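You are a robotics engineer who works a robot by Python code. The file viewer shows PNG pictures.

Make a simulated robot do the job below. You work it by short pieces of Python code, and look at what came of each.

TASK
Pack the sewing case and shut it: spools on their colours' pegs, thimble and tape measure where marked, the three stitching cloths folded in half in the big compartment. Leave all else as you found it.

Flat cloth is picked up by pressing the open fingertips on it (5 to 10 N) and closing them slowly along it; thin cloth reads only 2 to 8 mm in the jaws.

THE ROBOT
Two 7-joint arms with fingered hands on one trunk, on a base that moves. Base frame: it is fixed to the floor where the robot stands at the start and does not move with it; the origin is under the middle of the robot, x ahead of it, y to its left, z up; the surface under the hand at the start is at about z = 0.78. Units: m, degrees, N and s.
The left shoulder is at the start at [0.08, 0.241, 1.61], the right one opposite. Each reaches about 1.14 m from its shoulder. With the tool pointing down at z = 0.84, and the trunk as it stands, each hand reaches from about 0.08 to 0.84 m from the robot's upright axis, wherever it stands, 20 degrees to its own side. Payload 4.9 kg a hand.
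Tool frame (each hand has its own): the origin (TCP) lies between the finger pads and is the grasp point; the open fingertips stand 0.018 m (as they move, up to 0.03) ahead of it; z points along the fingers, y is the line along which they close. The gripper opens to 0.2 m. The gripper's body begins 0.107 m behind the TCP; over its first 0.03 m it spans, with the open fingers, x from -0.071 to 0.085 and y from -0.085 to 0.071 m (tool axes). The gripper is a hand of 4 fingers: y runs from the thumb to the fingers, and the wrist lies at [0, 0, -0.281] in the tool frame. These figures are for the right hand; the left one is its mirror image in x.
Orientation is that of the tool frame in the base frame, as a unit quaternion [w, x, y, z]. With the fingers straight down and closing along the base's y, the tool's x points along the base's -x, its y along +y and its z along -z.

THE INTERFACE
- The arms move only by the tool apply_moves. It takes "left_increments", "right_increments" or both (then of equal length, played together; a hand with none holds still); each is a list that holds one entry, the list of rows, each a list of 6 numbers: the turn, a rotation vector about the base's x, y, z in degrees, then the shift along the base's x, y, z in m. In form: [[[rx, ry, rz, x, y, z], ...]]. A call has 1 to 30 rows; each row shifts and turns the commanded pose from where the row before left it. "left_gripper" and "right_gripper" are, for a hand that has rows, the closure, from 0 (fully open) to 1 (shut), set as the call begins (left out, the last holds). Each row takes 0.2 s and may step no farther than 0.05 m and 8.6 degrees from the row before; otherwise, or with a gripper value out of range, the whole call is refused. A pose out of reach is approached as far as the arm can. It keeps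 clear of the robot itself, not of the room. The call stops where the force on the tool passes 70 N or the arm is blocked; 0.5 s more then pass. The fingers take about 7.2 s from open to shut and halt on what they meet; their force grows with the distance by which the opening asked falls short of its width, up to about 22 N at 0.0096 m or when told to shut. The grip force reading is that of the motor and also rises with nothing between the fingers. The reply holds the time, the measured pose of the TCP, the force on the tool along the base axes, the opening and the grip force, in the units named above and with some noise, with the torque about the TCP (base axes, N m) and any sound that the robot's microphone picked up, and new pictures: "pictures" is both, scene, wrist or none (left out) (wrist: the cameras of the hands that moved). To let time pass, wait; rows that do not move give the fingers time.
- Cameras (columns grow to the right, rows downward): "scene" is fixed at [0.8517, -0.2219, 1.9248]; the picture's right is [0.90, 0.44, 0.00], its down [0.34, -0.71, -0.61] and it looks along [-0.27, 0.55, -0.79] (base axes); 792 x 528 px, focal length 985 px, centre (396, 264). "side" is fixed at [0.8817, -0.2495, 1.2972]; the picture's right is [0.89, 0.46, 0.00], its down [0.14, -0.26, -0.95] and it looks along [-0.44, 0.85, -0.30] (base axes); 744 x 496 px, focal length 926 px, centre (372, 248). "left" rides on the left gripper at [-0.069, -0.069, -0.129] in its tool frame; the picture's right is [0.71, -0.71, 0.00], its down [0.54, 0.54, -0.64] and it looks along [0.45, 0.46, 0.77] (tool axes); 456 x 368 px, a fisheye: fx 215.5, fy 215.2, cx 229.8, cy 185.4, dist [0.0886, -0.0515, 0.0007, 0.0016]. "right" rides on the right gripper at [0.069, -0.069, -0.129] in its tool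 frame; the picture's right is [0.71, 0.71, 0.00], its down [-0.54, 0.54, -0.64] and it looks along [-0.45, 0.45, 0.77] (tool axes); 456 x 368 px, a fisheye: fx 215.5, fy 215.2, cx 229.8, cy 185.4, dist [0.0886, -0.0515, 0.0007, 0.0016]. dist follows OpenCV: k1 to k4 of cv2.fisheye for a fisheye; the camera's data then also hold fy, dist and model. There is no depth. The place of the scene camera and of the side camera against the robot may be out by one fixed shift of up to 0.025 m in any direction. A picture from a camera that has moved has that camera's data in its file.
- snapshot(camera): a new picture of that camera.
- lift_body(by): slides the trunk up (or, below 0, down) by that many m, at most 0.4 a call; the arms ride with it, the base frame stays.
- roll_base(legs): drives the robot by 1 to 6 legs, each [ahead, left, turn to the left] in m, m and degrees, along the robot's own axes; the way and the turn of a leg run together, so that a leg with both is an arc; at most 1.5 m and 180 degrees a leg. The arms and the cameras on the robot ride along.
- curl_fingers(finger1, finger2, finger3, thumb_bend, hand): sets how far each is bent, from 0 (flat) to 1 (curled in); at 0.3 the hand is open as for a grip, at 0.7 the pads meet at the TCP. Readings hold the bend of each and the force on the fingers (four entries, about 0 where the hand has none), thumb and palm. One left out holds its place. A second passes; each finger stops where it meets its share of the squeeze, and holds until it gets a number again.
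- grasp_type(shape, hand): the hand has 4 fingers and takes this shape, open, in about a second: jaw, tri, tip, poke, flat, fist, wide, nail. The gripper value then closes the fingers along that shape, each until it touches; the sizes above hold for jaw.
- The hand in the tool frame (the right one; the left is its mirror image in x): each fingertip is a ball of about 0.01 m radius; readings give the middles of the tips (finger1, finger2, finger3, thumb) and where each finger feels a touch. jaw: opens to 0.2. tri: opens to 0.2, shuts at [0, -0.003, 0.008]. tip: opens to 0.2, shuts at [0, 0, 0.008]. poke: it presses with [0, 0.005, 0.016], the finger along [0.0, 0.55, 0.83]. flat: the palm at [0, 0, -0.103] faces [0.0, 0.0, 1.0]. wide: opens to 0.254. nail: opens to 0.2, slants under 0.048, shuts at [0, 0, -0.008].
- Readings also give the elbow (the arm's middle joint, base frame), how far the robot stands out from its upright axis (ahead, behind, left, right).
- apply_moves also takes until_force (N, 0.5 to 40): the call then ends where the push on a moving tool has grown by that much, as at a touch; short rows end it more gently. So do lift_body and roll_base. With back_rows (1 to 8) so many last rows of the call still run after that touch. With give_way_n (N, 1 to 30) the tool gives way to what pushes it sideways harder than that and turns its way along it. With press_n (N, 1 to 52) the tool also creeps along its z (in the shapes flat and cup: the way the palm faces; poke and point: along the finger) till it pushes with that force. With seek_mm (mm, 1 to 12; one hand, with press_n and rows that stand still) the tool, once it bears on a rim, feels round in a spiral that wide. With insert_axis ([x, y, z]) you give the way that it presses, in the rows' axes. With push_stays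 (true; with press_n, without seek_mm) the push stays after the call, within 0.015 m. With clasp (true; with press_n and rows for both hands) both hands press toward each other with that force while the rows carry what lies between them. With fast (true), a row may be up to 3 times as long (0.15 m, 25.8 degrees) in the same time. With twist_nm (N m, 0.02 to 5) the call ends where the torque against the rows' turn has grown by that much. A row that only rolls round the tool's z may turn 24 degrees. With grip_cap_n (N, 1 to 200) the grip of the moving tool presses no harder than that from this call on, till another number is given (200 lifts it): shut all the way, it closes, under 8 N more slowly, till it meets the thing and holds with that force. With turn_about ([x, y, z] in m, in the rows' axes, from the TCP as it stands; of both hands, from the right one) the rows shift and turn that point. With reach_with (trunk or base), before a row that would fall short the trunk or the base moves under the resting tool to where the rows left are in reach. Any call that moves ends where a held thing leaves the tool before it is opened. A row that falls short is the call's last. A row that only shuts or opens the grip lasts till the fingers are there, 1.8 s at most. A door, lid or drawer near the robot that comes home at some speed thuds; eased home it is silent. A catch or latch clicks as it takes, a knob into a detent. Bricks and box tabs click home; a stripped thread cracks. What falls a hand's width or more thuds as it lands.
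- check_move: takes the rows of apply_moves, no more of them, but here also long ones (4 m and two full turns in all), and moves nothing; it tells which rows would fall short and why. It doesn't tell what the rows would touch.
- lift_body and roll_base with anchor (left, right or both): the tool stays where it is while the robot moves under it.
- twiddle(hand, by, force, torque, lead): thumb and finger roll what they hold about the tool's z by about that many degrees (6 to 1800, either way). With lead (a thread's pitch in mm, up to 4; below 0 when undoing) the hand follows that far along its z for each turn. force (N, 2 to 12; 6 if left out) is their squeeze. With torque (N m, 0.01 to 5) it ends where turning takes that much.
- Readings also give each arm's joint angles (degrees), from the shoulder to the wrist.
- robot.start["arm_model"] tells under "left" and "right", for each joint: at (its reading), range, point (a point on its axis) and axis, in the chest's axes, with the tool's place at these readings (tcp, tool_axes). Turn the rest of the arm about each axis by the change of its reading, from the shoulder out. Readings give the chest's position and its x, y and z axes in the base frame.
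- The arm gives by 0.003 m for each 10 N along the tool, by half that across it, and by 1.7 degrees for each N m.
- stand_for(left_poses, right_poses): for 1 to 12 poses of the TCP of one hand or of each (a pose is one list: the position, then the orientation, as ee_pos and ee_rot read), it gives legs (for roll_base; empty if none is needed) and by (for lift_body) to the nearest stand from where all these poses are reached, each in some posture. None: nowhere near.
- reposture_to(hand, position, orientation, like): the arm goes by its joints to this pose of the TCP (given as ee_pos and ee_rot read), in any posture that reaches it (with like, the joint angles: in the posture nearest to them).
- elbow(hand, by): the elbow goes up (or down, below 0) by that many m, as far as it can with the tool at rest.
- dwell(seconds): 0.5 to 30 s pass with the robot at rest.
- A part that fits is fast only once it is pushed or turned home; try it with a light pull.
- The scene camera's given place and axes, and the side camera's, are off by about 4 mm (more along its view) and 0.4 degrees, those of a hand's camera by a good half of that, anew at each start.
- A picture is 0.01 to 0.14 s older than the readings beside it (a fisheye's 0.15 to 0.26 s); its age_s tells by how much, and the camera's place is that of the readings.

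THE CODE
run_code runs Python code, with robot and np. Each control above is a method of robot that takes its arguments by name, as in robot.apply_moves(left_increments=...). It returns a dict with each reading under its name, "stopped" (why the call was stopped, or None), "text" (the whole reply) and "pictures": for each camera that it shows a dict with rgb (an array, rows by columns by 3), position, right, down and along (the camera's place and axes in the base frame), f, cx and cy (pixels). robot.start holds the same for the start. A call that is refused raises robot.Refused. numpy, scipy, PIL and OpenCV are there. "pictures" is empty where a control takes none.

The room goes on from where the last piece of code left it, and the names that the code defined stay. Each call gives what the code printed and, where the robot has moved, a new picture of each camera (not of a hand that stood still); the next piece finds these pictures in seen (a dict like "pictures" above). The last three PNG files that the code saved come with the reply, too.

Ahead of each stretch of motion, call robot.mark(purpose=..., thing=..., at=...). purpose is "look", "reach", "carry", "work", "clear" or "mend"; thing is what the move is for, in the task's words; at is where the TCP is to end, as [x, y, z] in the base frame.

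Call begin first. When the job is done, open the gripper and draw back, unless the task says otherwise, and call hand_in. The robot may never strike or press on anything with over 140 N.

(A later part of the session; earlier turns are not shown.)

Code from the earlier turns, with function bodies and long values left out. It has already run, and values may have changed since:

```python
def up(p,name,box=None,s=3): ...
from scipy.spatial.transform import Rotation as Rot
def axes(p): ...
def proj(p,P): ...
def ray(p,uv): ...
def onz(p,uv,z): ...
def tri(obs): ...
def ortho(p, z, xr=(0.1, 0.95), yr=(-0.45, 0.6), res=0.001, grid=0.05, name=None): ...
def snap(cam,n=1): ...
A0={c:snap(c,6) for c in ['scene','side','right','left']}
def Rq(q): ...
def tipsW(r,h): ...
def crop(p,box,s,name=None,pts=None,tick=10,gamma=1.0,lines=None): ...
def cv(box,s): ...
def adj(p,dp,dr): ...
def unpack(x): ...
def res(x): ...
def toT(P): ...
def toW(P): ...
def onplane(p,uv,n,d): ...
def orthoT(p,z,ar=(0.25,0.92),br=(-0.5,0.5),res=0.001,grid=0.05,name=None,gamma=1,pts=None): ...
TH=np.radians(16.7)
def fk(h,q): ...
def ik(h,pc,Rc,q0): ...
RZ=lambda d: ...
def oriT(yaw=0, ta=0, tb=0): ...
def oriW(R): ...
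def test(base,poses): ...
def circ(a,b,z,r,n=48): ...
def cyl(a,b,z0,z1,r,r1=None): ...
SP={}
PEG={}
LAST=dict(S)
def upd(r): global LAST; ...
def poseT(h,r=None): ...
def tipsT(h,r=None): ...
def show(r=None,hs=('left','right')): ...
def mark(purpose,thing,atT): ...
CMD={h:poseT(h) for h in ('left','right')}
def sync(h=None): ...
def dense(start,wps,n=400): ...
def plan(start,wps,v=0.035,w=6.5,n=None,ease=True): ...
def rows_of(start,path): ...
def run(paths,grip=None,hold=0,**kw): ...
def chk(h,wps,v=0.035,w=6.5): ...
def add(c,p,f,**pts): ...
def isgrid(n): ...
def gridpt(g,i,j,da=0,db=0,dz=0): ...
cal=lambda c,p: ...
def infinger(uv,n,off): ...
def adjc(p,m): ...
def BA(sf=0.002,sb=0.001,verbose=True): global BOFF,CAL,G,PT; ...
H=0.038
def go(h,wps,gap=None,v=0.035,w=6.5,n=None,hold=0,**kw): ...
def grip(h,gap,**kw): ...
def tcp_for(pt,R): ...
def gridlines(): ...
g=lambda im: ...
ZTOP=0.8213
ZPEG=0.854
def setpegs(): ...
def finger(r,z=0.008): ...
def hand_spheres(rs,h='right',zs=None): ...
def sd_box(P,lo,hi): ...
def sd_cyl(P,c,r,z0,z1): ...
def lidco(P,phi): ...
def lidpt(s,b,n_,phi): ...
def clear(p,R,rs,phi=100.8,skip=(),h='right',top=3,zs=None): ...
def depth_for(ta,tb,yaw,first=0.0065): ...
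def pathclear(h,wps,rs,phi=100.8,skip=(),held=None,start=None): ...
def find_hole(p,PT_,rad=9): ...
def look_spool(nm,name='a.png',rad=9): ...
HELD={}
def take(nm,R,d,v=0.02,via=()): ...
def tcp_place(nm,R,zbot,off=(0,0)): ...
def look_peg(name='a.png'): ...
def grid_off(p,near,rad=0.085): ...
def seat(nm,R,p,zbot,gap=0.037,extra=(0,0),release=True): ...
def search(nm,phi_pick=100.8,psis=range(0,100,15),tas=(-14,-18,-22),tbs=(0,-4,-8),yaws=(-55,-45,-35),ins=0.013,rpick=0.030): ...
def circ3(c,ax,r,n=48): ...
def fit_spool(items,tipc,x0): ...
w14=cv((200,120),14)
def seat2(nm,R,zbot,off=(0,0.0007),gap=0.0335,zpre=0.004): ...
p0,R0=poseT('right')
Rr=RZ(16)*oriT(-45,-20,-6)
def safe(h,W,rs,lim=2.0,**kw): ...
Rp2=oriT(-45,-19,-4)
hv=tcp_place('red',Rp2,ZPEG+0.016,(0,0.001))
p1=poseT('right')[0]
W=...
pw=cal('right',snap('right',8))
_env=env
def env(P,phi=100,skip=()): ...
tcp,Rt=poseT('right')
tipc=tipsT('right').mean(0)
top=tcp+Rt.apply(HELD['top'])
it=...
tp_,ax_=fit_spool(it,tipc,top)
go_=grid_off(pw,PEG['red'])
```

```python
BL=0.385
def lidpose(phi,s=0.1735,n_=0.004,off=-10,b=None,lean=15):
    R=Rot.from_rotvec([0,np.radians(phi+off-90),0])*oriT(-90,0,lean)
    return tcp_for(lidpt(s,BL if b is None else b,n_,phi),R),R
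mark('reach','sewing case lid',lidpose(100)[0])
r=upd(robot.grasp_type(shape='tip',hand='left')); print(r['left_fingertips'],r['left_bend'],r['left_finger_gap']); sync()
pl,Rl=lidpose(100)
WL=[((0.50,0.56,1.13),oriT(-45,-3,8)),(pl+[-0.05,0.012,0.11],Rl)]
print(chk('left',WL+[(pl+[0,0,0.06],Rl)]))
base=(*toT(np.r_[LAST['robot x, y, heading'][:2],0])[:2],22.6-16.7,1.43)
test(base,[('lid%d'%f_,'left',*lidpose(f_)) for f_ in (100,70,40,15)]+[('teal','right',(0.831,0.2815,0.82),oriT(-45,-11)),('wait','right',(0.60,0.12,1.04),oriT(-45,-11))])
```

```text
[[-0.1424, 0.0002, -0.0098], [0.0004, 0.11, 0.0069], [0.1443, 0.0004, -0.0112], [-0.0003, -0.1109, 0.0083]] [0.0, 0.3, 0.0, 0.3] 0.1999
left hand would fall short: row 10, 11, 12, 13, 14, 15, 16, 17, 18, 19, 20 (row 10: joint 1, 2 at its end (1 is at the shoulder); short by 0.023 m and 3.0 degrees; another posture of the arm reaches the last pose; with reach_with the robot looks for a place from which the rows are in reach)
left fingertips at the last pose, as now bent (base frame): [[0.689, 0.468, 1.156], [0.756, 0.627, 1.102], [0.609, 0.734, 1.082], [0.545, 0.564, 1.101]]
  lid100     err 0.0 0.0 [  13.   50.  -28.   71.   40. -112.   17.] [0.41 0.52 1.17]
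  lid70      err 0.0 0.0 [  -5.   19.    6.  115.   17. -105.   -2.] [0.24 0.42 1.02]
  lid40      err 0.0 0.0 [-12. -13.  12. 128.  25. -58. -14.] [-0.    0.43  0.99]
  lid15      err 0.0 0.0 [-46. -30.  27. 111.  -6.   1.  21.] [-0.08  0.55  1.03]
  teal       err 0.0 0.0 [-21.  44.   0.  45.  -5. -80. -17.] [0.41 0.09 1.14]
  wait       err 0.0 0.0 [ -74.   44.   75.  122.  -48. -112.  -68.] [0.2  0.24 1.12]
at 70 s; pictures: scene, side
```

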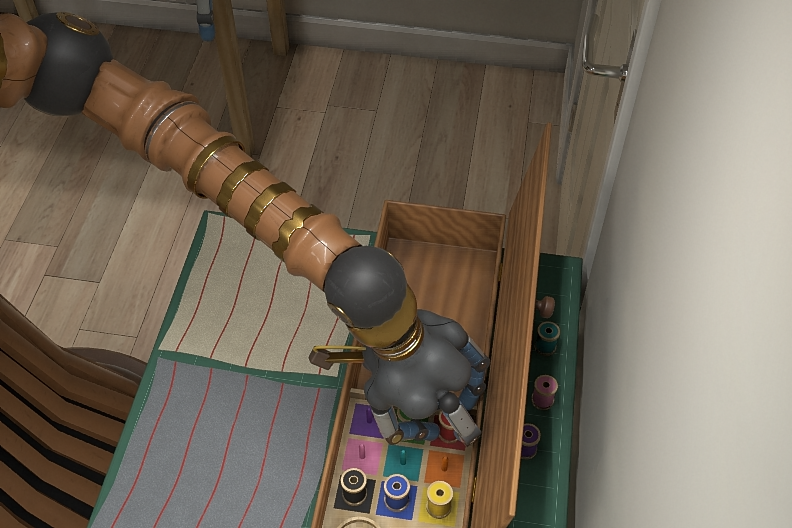

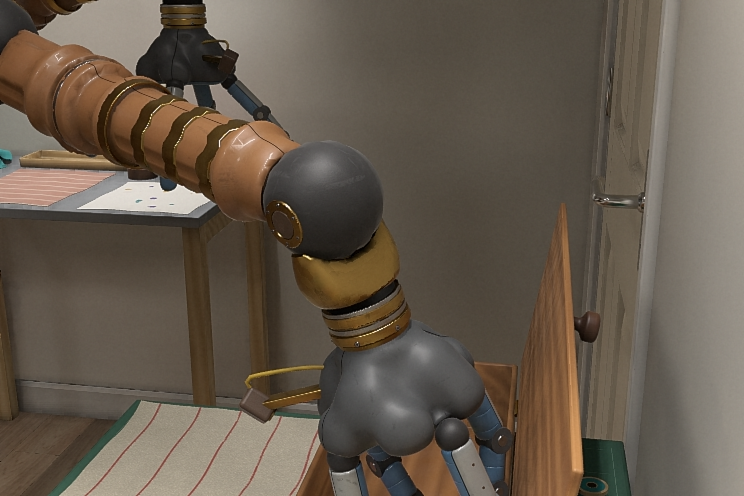

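```python
def chestT(r=None):
    r=r or LAST; return np.array(r['chest position']),np.array(r['chest axes']).T
def fkT(h,q):
    c,A=chestT(); p,R,pts=fk(h,q); return toT(c+A@p),RZ(-np.degrees(TH))*Rot.from_matrix(A@R),toT(c+pts@A.T)
def ikT(h,p,R,q0):
    c,A=chestT(); return ik(h,A.T@(toW(p)-c),A.T@oriW(R).as_matrix(),q0)
print(fkT('left',LAST['left_joint angles'])[0],poseT('left')[0])
pre=pl+[-0.035,0.01,0.115]
q1,e,er=ikT('left',pre,Rl,[20,50,-40,75,45,-105,20]); print(np.round(q1),e,er)
q0=np.array(LAST['left_joint angles'])
for s in np.linspace(0,1,7):
    p_,R_,pts=fkT('left',q0+(q1-q0)*s); print(np.round(p_,3),np.round(R_.apply([0,0,1]),2),np.round(pts[3],2))
Rw=oriT(-45,-11); WAIT=np.array([0.555,0.11,0.99])
W=[((0.711,0.105,0.905),oriT(-45,-18,-4)),((0.64,0.105,0.99),oriT(-45,-14,-2)),(WAIT+[0,0,0.06],Rw)]
safe('right',W,0.028,skip=('peg red',)); print(chk('right',W))
```

```text
[0.2933 0.6755 1.0319] [0.2952 0.6795 1.0296]
[  25.   56.  -46.   81.   58. -112.   30.] 0.0005093376390853259 0.0002167452162541207
[0.293 0.675 1.032] [ 0.  0. -1.] [-0.11  0.75  1.23]
[0.276 0.504 0.916] [-0.1  -0.41 -0.9 ] [-0.11  0.61  1.12]
[0.348 0.322 0.904] [-0.11 -0.69 -0.72] [-0.03  0.49  1.05]
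[0.469 0.202 0.971] [-0.12 -0.79 -0.6 ] [0.1  0.42 1.04]
[0.59  0.172 1.059] [-0.11 -0.76 -0.64] [0.24 0.42 1.08]
[0.691 0.234 1.125] [-0.06 -0.59 -0.8 ] [0.35 0.49 1.16]
[0.76  0.397 1.163] [ 0.   -0.26 -0.97] [0.4  0.59 1.26]
[((7.6, 'back', 2, 0.008), [0.716, 0.106, 0.881]), ((10.4, 'lid', 2, -0.011), [0.715, 0.105, 0.889]), ((108.5, 'front', 3, 0.008), [0.632, 0.105, 0.997])]
every row is in reach
right fingertips at the last pose, as now bent (base frame): [[0.478, 0.279, 1.039], [0.514, 0.289, 1.046], [0.525, 0.253, 1.046], [0.489, 0.242, 1.039]]
at 70 s; pictures: scene, side
```

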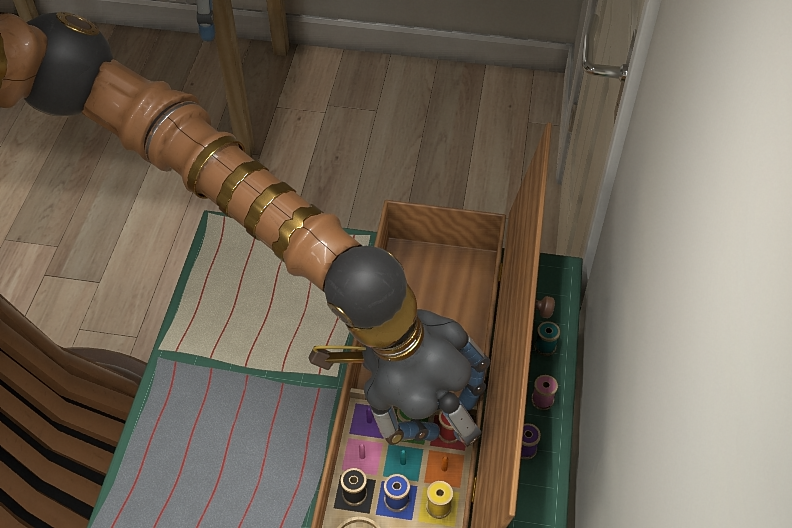

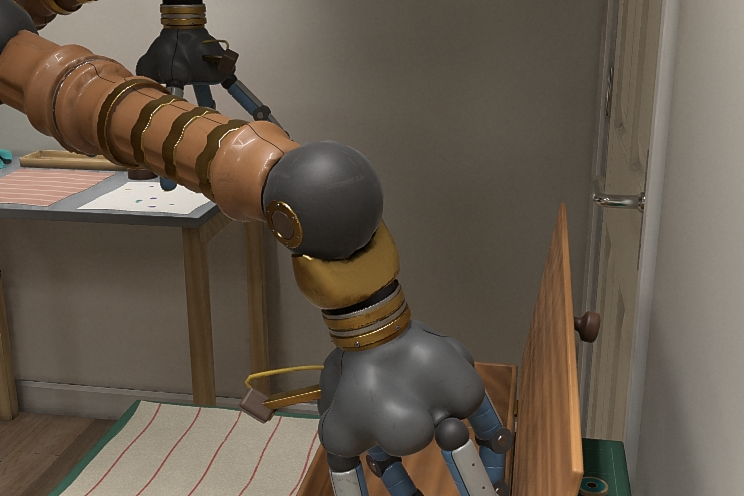

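```python
def lidpose(phi,s=0.1705,n_=0.004,b=None,lean=15):
    psi=30+(phi-15)*(80-30)/85
    R=Rot.from_rotvec([0,np.radians(psi-90),0])*oriT(-90,0,lean)
    return tcp_for(lidpt(s,BL if b is None else b,n_,phi),R),R
pl,Rl=lidpose(100); pre=pl+[-0.02,0.005,0.10]
def chkpath(h,path): return robot.check_move(**{h+'_increments':[rows_of(CMD[h],path)]})['text'].split('\n')[0]
def Rtilt(yaw,ta,tb): return Rot.from_rotvec([0,np.radians(ta),0])*oriT(yaw,0,tb)
opts={'a':[((0.50,0.53,1.10),Rtilt(-50,-35,8))],'b':[((0.45,0.50,1.02),Rtilt(-40,-45,8))],'c':[((0.52,0.45,1.02),Rtilt(-60,-40,10))],'d':[((0.55,0.62,1.08),Rtilt(-50,-40,0))],
'e':[((0.48,0.62,1.0),Rtilt(-40,-30,-15)),((0.66,0.52,1.1),Rtilt(-70,-30,0))],'f':[((0.42,0.45,0.98),Rtilt(-30,-20,10)),((0.6,0.40,1.08),Rtilt(-70,-25,15))]}
for k,v in opts.items():
    print(k,chkpath('left',plan(CMD['left'],v+[(pre,Rl)],0.04,7)))
```

```text
a left hand would fall short: row 14, 15, 16, 17, 18, 19 (row 14: joint 1 at its end (1 is at the shoulder); short by 0.028 m and 4.0 degrees; another posture of the arm reaches the last pose; with reach_with the robot looks for a place from which the rows are in reach)
b left hand would fall short: row 16, 17, 18, 19, 20, 21 (row 16: joint 1 at its end (1 is at the shoulder); short by 0.03 m and 4.0 degrees; another posture of the arm reaches the last pose; with reach_with the robot looks for a place from which the rows are in reach)
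c left hand would fall short: row 16, 17, 18, 19, 20, 21 (row 16: joint 1 at its end (1 is at the shoulder); short by 0.032 m and 4.0 degrees; another posture of the arm reaches the last pose; with reach_with the robot looks for a place from which the rows are in reach)
d left hand would fall short: row 15, 16, 17, 18, 19, 20 (row 15: joint 1 at its end (1 is at the shoulder); short by 0.039 m and 6.0 degrees; another posture of the arm reaches the last pose; with reach_with the robot looks for a place from which the rows are in reach)
e left hand would fall short: row 14, 15, 16, 17, 18, 19, 20 (row 14: joint 1 at its end (1 is at the shoulder); short by 0.017 m and 2.0 degrees; another posture of the arm reaches the last pose; with reach_with the robot looks for a place from which the rows are in reach)
f left hand would fall short: row 14, 15, 16, 17, 18, 19, 20 (row 14: joint 1 at its end (1 is at the shoulder); short by 0.02 m and 4.0 degrees; another posture of the arm reaches the last pose; with reach_with the robot looks for a place from which the rows are in reach)
at 70 s; pictures: scene, side
```

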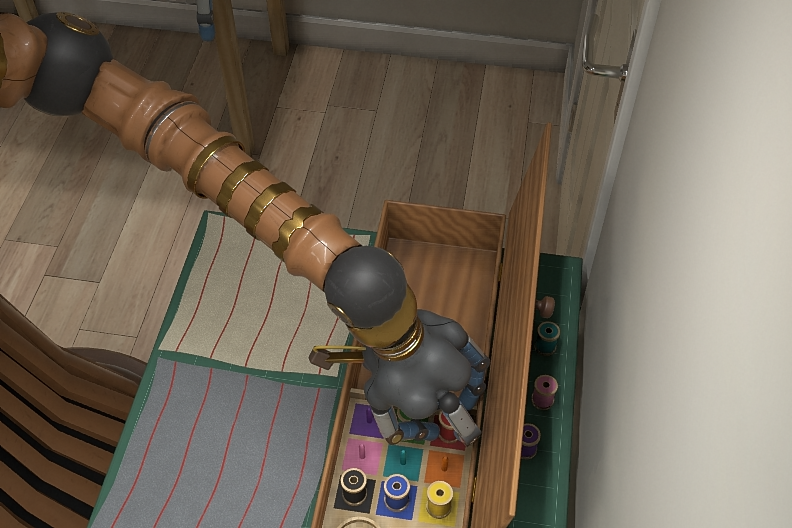

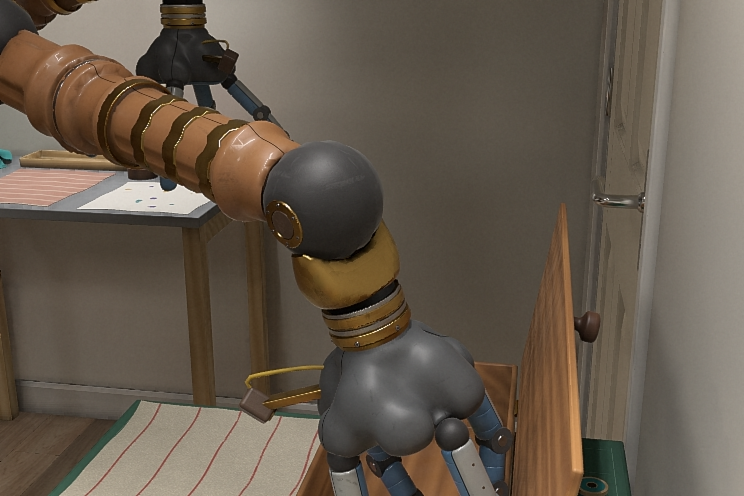

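```python
for tgt,R_,like in [(pre,Rl,[10,45,-15,85,25,-108,10]),((0.68,0.50,1.14),Rtilt(-80,-25,10),[12,30,-5,100,15,-105,10]),((0.66,0.55,1.12),Rtilt(-80,-25,5),[15,30,0,100,5,-105,10])]:
    q1,e,er=ikT('left',np.array(tgt),R_,like); print(np.round(q1),round(e,2),round(er,2))
    for s in np.linspace(0,1,7):
        p_,Rr_,pts=fkT('left',q0+(q1-q0)*s); print('   ',np.round(p_,3),np.round(Rr_.apply([0,0,1]),2),np.round(pts[3],2))
```

```text
[  18.   45.  -30.   88.   39. -112.   20.] 0.0 0.0
    [0.293 0.675 1.032] [ 0.  0. -1.] [-0.11  0.75  1.23]
    [0.277 0.541 0.92 ] [-0.08 -0.33 -0.94] [-0.11  0.63  1.13]
    [0.336 0.388 0.886] [-0.08 -0.56 -0.82] [-0.05  0.51  1.06]
    [0.449 0.276 0.921] [-0.05 -0.68 -0.73] [0.06 0.43 1.04]
    [0.576 0.235 0.995] [ 0.   -0.67 -0.74] [0.19 0.41 1.06]
    [0.69  0.274 1.075] [ 0.08 -0.54 -0.84] [0.3  0.45 1.11]
    [0.773 0.392 1.145] [ 0.17 -0.26 -0.95] [0.38 0.54 1.2 ]
[  33.   28.  -30.  115.   29. -112.   17.] 0.0 0.0
    [0.293 0.675 1.032] [ 0.  0. -1.] [-0.11  0.75  1.23]
    [0.261 0.562 0.94 ] [-0.05 -0.26 -0.96] [-0.13  0.63  1.14]
    [0.307 0.441 0.911] [-0.   -0.46 -0.89] [-0.1   0.52  1.08]
    [0.407 0.361 0.938] [ 0.1  -0.56 -0.82] [-0.01  0.44  1.05]
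    [0.523 0.347 1.002] [ 0.23 -0.55 -0.81] [0.1  0.43 1.04]
    [0.621 0.397 1.076] [ 0.34 -0.42 -0.84] [0.19 0.47 1.07]
    [0.68 0.5  1.14] [ 0.42 -0.17 -0.89] [0.26 0.55 1.11]
[  37.   25.  -30.  117.   24. -112.   11.] 0.0 0.0
    [0.293 0.675 1.032] [ 0.  0. -1.] [-0.11  0.75  1.23]
    [0.257 0.571 0.94 ] [-0.05 -0.24 -0.97] [-0.14  0.63  1.14]
    [0.298 0.457 0.907] [ 0.   -0.42 -0.91] [-0.11  0.52  1.08]
    [0.396 0.385 0.928] [ 0.11 -0.51 -0.85] [-0.02  0.44  1.05]
    [0.511 0.379 0.985] [ 0.24 -0.49 -0.84] [0.08 0.43 1.04]
    [0.607 0.439 1.055] [ 0.36 -0.35 -0.87] [0.17 0.47 1.06]
    [0.66 0.55 1.12] [ 0.42 -0.09 -0.9 ] [0.23 0.55 1.1 ]
at 70 s; pictures: none, as the robot has not moved
```

```python
for nm in ['orange','teal','pink','purple']:
    best=[]
    for yaw in (-45,):
        for ta in np.arange(-20,3,1.5):
            for da in (-0.0012,0,0.0012):
                R=oriT(yaw,ta,0); d=depth_for(ta,0,yaw,0.006); t_=tcp_for([SP[nm][0]+da,SP[nm][1],ZTOP-d],R)
                c=clear(t_,R,0.0285,phi=15,skip=(nm,)); best.append((c[0][0],ta,da,round(d,4),c))
    for x in sorted(best,key=lambda x:-x[0])[:2]: print(nm,SP[nm],x)
W=[((0.711,0.104,0.905),oriT(-45,-18,-4)),((0.64,0.07,0.99),oriT(-45,-16,-2)),((0.555,0.02,1.05),oriT(-45,-15))]
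safe('right',W,0.028,skip=('peg red',))
mark('clear','red spool',W[-1][0]); sync()
pr=plan(CMD['right'],W)
r=run({'right':pr,'left':[CMD['left']]},{'right':0.037,'left':0.04},hold=1); show()
```

```text
orange [ 0.8405 -0.0357] (0.6, np.float64(-15.5), 0, np.float64(0.0103), [(0.6, 'lid', 6, -0.129), (0.9, 'wall', 1, -0.047), (7.3, 'back', 0, -0.067)])
orange [ 0.8405 -0.0357] (0.4, np.float64(-14.0), -0.0012, np.float64(0.0099), [(0.4, 'wall', 1, -0.047), (4.5, 'lid', 0, -0.077), (8.0, 'back', 0, -0.047)])
teal [0.8329 0.2815] (2.4, np.float64(-9.5), -0.0012, np.float64(0.0087), [(2.4, 'lid', 0, -0.067), (3.1, 'wall', 1, -0.047), (3.8, 'back', 0, -0.047)])
teal [0.8329 0.2815] (2.3, np.float64(-11.0), 0.0012, np.float64(0.0091), [(2.3, 'wall', 1, -0.047), (3.1, 'lid', 0, -0.067), (5.0, 'back', 0, -0.047)])
pink [0.8357 0.197 ] (2.3, np.float64(-14.0), 0.0012, np.float64(0.0099), [(2.3, 'lid', 0, -0.077), (2.8, 'wall', 1, -0.047), (5.7, 'back', 0, -0.047)])
pink [0.8357 0.197 ] (2.3, np.float64(-12.5), 0, np.float64(0.0095), [(2.3, 'wall', 1, -0.047), (3.4, 'lid', 0, -0.067), (5.6, 'back', 0, -0.047)])
purple [0.8189 0.1222] (-1.3, np.float64(-2.0), 0.0012, np.float64(0.0066), [(-1.3, 'lid', 0, -0.047), (-1.2, 'back', 0, -0.047), (1.5, 'wall', 4, -0.123)])
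purple [0.8189 0.1222] (-1.6, np.float64(-0.5), 0, np.float64(0.0061), [(-1.6, 'lid', 0, -0.047), (-0.9, 'back', 0, -0.047), (-0.8, 'wall', 4, -0.123)])
[((7.6, 'back', 2, 0.008), [0.716, 0.106, 0.881]), ((10.5, 'lid', 2, -0.011), [0.715, 0.105, 0.889]), ((105.5, 'front', 3, 0.008), [0.636, 0.068, 0.994])]
t 73.6 stopped None base [-0.0447, 0.1651, 22.6] chest z 1.4893 
  left [0.2943 0.6783 1.0307] zax [-0.002 -0.002 -1.   ] F [ 0.4 -0.4 -0.7] gap 0.0397 gf 0.0 ff [0.0, 0.0, 0.0, 0.0, 0.0, 0.1] q [ -63.  -56.   74.  137.   56. -105.  111.] elb [-0.11  0.75  1.23]
  right [0.5552 0.0212 1.0499] zax [ 0.255  0.003 -0.967] F [-0.6 -1.6  1.4] gap 0.0363 gf 0.0 ff [0.0, 0.0, 0.0, 0.0, 0.0, 0.0] q [-76.  60. 102. 133. -48. -93. -95.] elb [0.2  0.31 1.26]
at 74 s; pictures: scene, right, left, side
```

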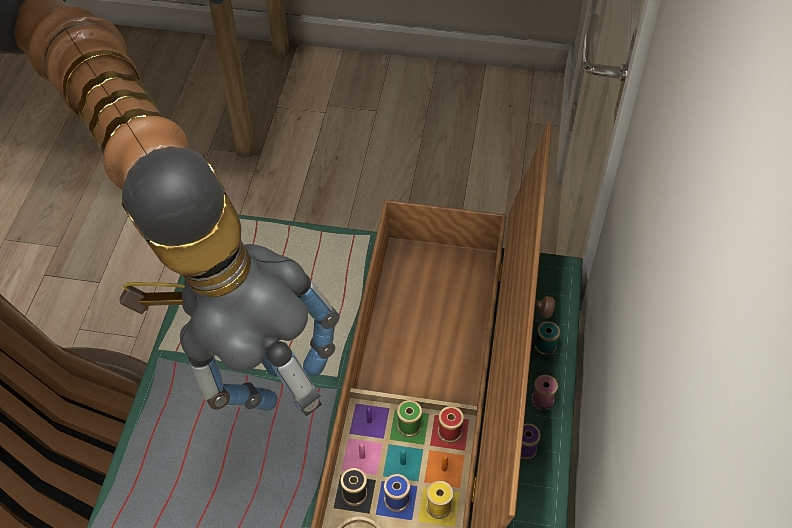

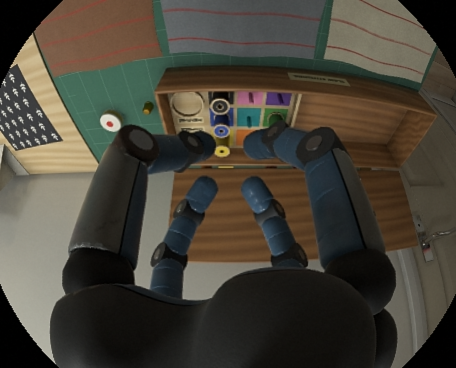

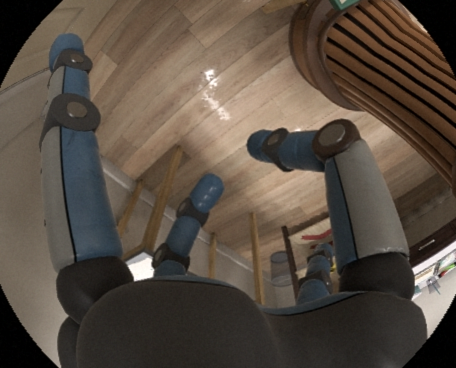

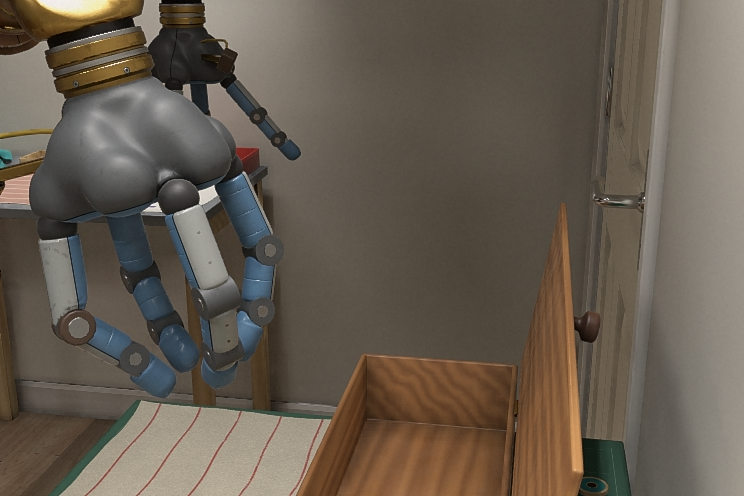

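```python
def quat(R): q=oriW(R).as_quat(); return [float(q[3]),float(q[0]),float(q[1]),float(q[2])]
tgt=np.array([0.68,0.50,1.14]); R_=Rtilt(-80,-25,10)
mark('reach','sewing case lid',pl)
r=upd(robot.reposture_to(hand='left',position=[float(v) for v in toW(tgt)],orientation=quat(R_),like=[33,28,-30,115,29,-110,17])); show(); sync()
```

```text
t 81.1 stopped None base [-0.0447, 0.1651, 22.6] chest z 1.4899 
  left [0.6797 0.5004 1.1401] zax [ 0.414 -0.174 -0.893] F [ 0.4 -1.1  0.8] gap 0.0397 gf 0.0 ff [0.0, 0.0, 0.0, 0.1, 0.1, 0.0] q [  56.   42.  -64.  116.   46. -100.   34.] elb [0.23 0.68 1.17]
  right [0.5553 0.0213 1.0499] zax [ 0.255  0.003 -0.967] F [-0.4  0.2  0.2] gap 0.0363 gf 0.1 ff [0.0, 0.0, 0.0, 0.1, 0.0, 0.0] q [-76.  60. 102. 133. -48. -93. -95.] elb [0.19 0.31 1.26]
at 81 s; pictures: scene, left, side
```

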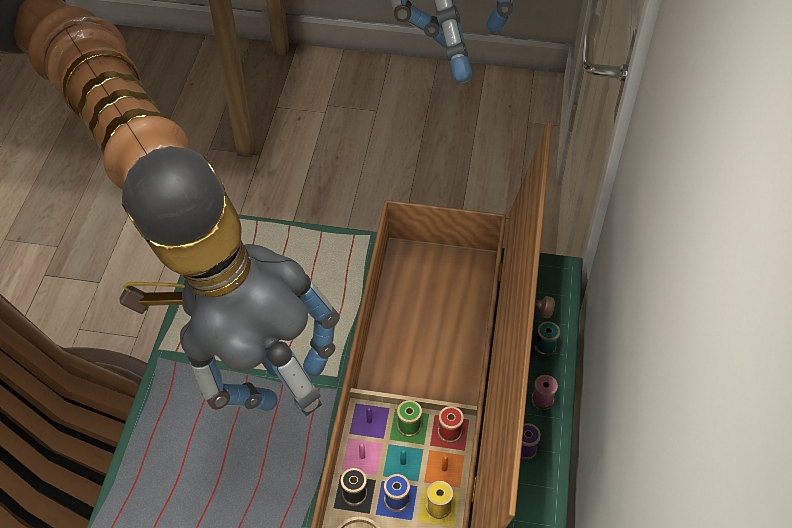

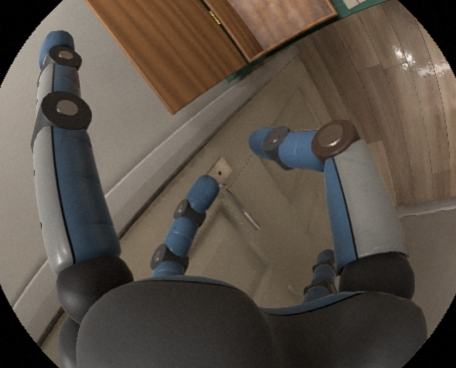

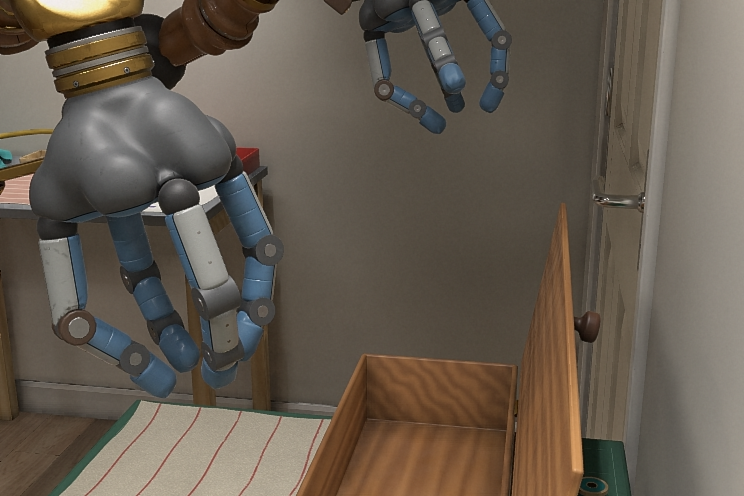

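```python
r=upd(robot.dwell(seconds=0.5))
L1=cal('left',snap('left',5)); Rr1=cal('right',snap('right',5))
def vline(a,b): return toW(np.array([[a,b,z] for z in np.linspace(0,1.8,40)]))
crop(L1,(0,0,330,300),4.5,'a.png',None,10,0.9,[toW(np.array([lidpt(s,b,0.003,100) for s,b in [(0.1855,0.2),(0.1855,0.3),(0.1855,0.437),(0.1,0.437),(0,0.437)]]))])
crop(Rr1,(370,150,456,330),7,'b.png',None,10,0.8)
crop(cal('scene',A0['scene']),(540,0,700,330),4,'c.png',None,10,0.8);
```

```text
at 82 s; pictures: scene, side, a.png, b.png, c.png
```

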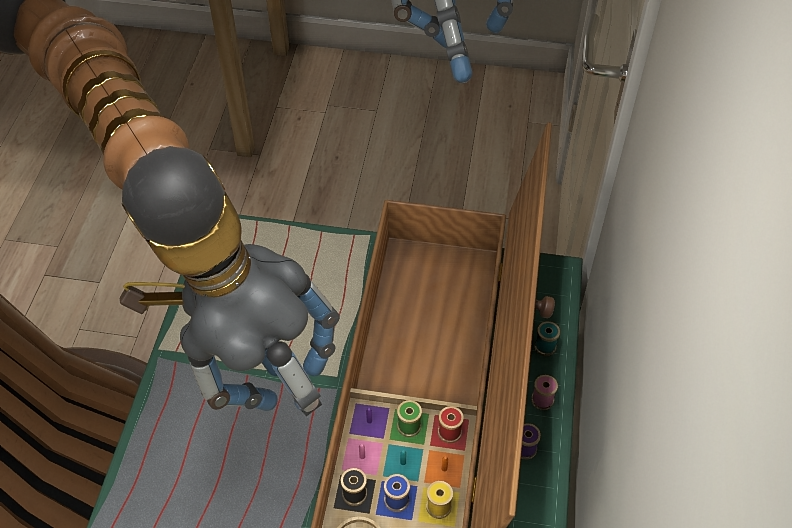

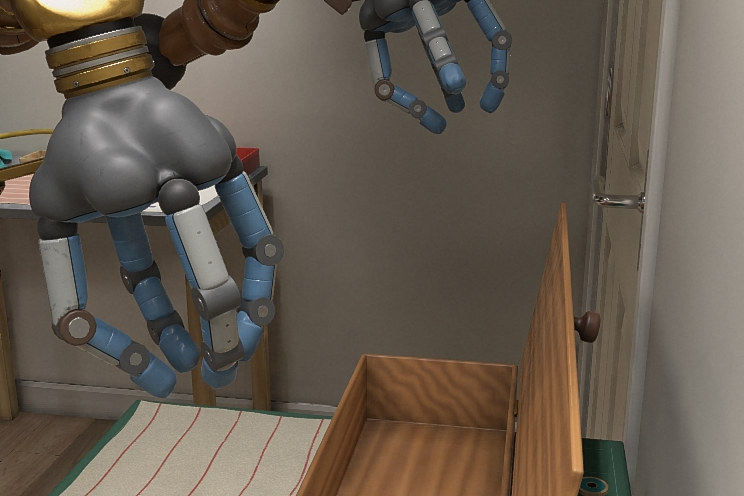

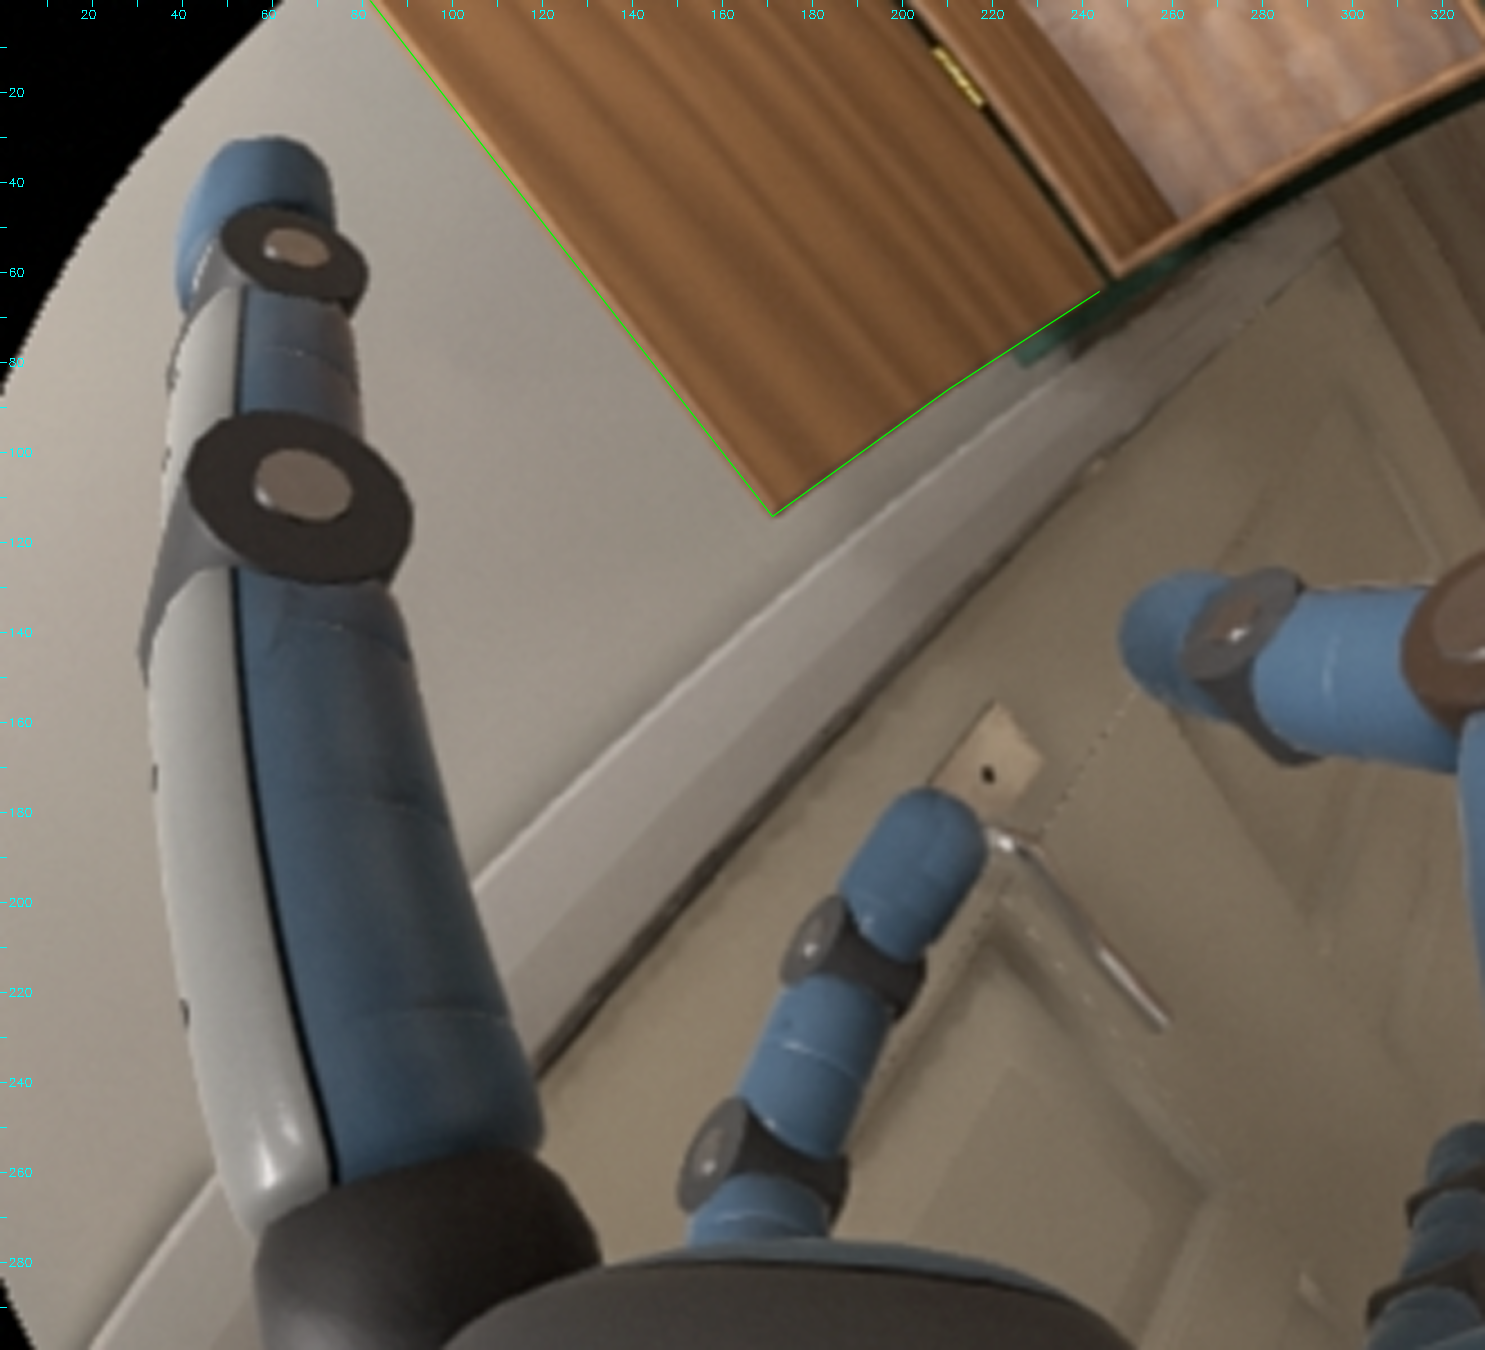

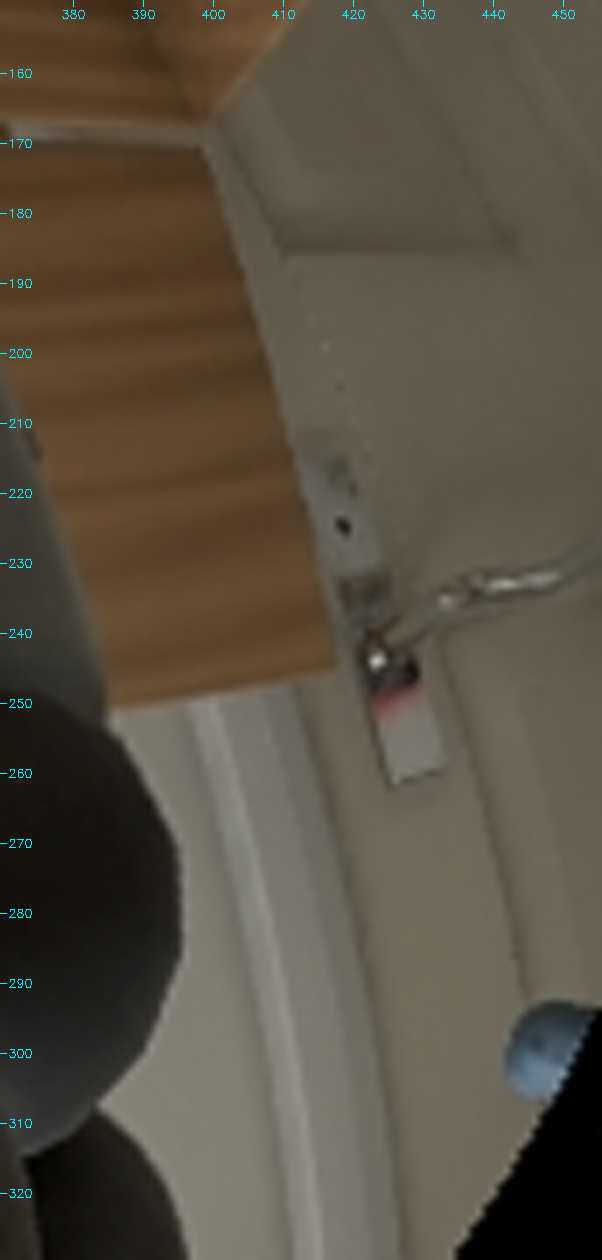

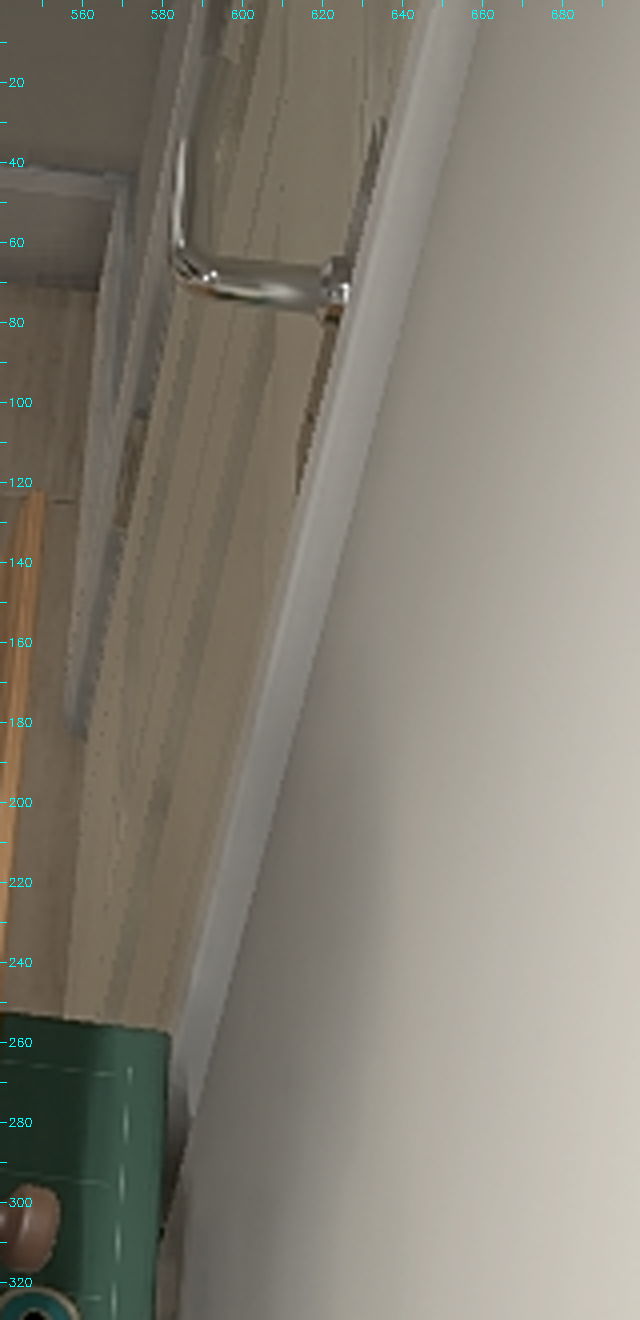

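```python
def vtri(obs):
    A=[];b=[]
    for p,uv in obs:
        d=toT(ray(p,uv)); o=toT(p['position']); n=np.array([-d[1],d[0]]); n/=np.linalg.norm(n); A.append(n); b.append(n@o[:2])
    x=np.linalg.lstsq(np.array(A),np.array(b),rcond=None)[0]; return x,np.round((np.array(A)@x-b)*1000,1)
sc=cal('scene',A0['scene']); f4=cv((540,0),4); f45=cv((0,0),4.5); f7=cv((370,150),7)
print(vtri([(sc,f4(476,20)),(sc,f4(340,560)),(sc,f4(200,1100)),(L1,f45(1060,358)),(L1,f45(475,886)),(L1,f45(90,1343))]))
print(vtri([(sc,f4(476,20)),(sc,f4(200,1100)),(Rr1,f7(190,710)),(Rr1,f7(295,1250))]))
print(toT(L1['position']))
```

```text
(array([0.895 , 0.4599]), array([-0.5,  0.4,  0.2,  5.8, -3.7, -2.1]))
(array([0.8954, 0.4636]), array([-0.3,  0.3,  0.2, -0.2]))
[0.5717 0.4451 1.2445]
at 82 s; pictures: none, as the robot has not moved
```

```python
WALL=0.8935
pl,Rl=lidpose(100)
W=[(pl+[-0.004,0,0.125],Rl)]
print(chk('left',W))
r=go('left',W,gap=0.03)
r=upd(robot.lift_body(by=-0.08)); show(); sync()
r=upd(robot.dwell(seconds=0.5))
sd=cal('side',snap('side',3)); crop(sd,(480,90,660,270),5,'a.png',tipsW(LAST,'left'),10,0.8,[toW(np.array([lidpt(s,b,0.003,100) for s,b in [(0.1855,0.2),(0.1855,0.3),(0.1855,0.437),(0.1,0.437),(0,0.437)]]))])
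L2=cal('left',snap('left',3)); crop(L2,(100,40,360,260),4.5,'b.png',tipsW(LAST,'left'),10,0.8,[toW(np.array([lidpt(s,b,n_,100) for s,b in [(0.1855,0.2),(0.1855,0.3),(0.1855,0.35),(0.1855,0.437),(0.1,0.437),(0,0.437)]])) for n_ in (0,0.006)]);
print(tipsT('left'))
```

```text
every row is in reach
left fingertips at the last pose, as now bent (base frame): [[0.677, 0.465, 1.217], [0.675, 0.604, 1.168], [0.607, 0.737, 1.146], [0.62, 0.587, 1.158]]
t 83.4 stopped None base [-0.0447, 0.1651, 22.6] chest z 1.4897 
  left [0.7891 0.3861 1.1707] zax [ 0.169 -0.263 -0.95 ] F [-0.7  0.6 -1.2] gap 0.0294 gf 0.1 ff [0.0, 0.0, 0.0, 0.0, 0.0, 0.0] q [  31.   59.  -56.   87.   60. -100.   33.] elb [0.39 0.63 1.28]
   err [-0.1 -1.   0.4]
t 85.0 stopped None base [-0.0447, 0.1651, 22.6] chest z 1.4101 
  left [0.7888 0.3868 1.0913] zax [ 0.168 -0.264 -0.95 ] F [ 0.1 -0.2 -0.3] gap 0.0294 gf 0.0 ff [0.0, 0.0, 0.1, 0.0, 0.1, 0.1] q [  31.   59.  -56.   86.   61. -100.   32.] elb [0.39 0.63 1.2 ]
  right [0.5552 0.0206 0.9707] zax [ 0.257  0.002 -0.966] F [-1.1 -0.3  0.1] gap 0.0363 gf 0.1 ff [0.1, 0.0, 0.1, 0.0, 0.1, 0.0] q [-77.  60. 102. 133. -48. -93. -95.] elb [0.2  0.31 1.18]
[[0.7807 0.2511 1.1385]
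 [0.8152 0.384  1.0865]
 [0.7937 0.531  1.0647]
 [0.7658 0.3849 1.0783]]
at 85 s; pictures: scene, right, left, side, a.png, b.png
```

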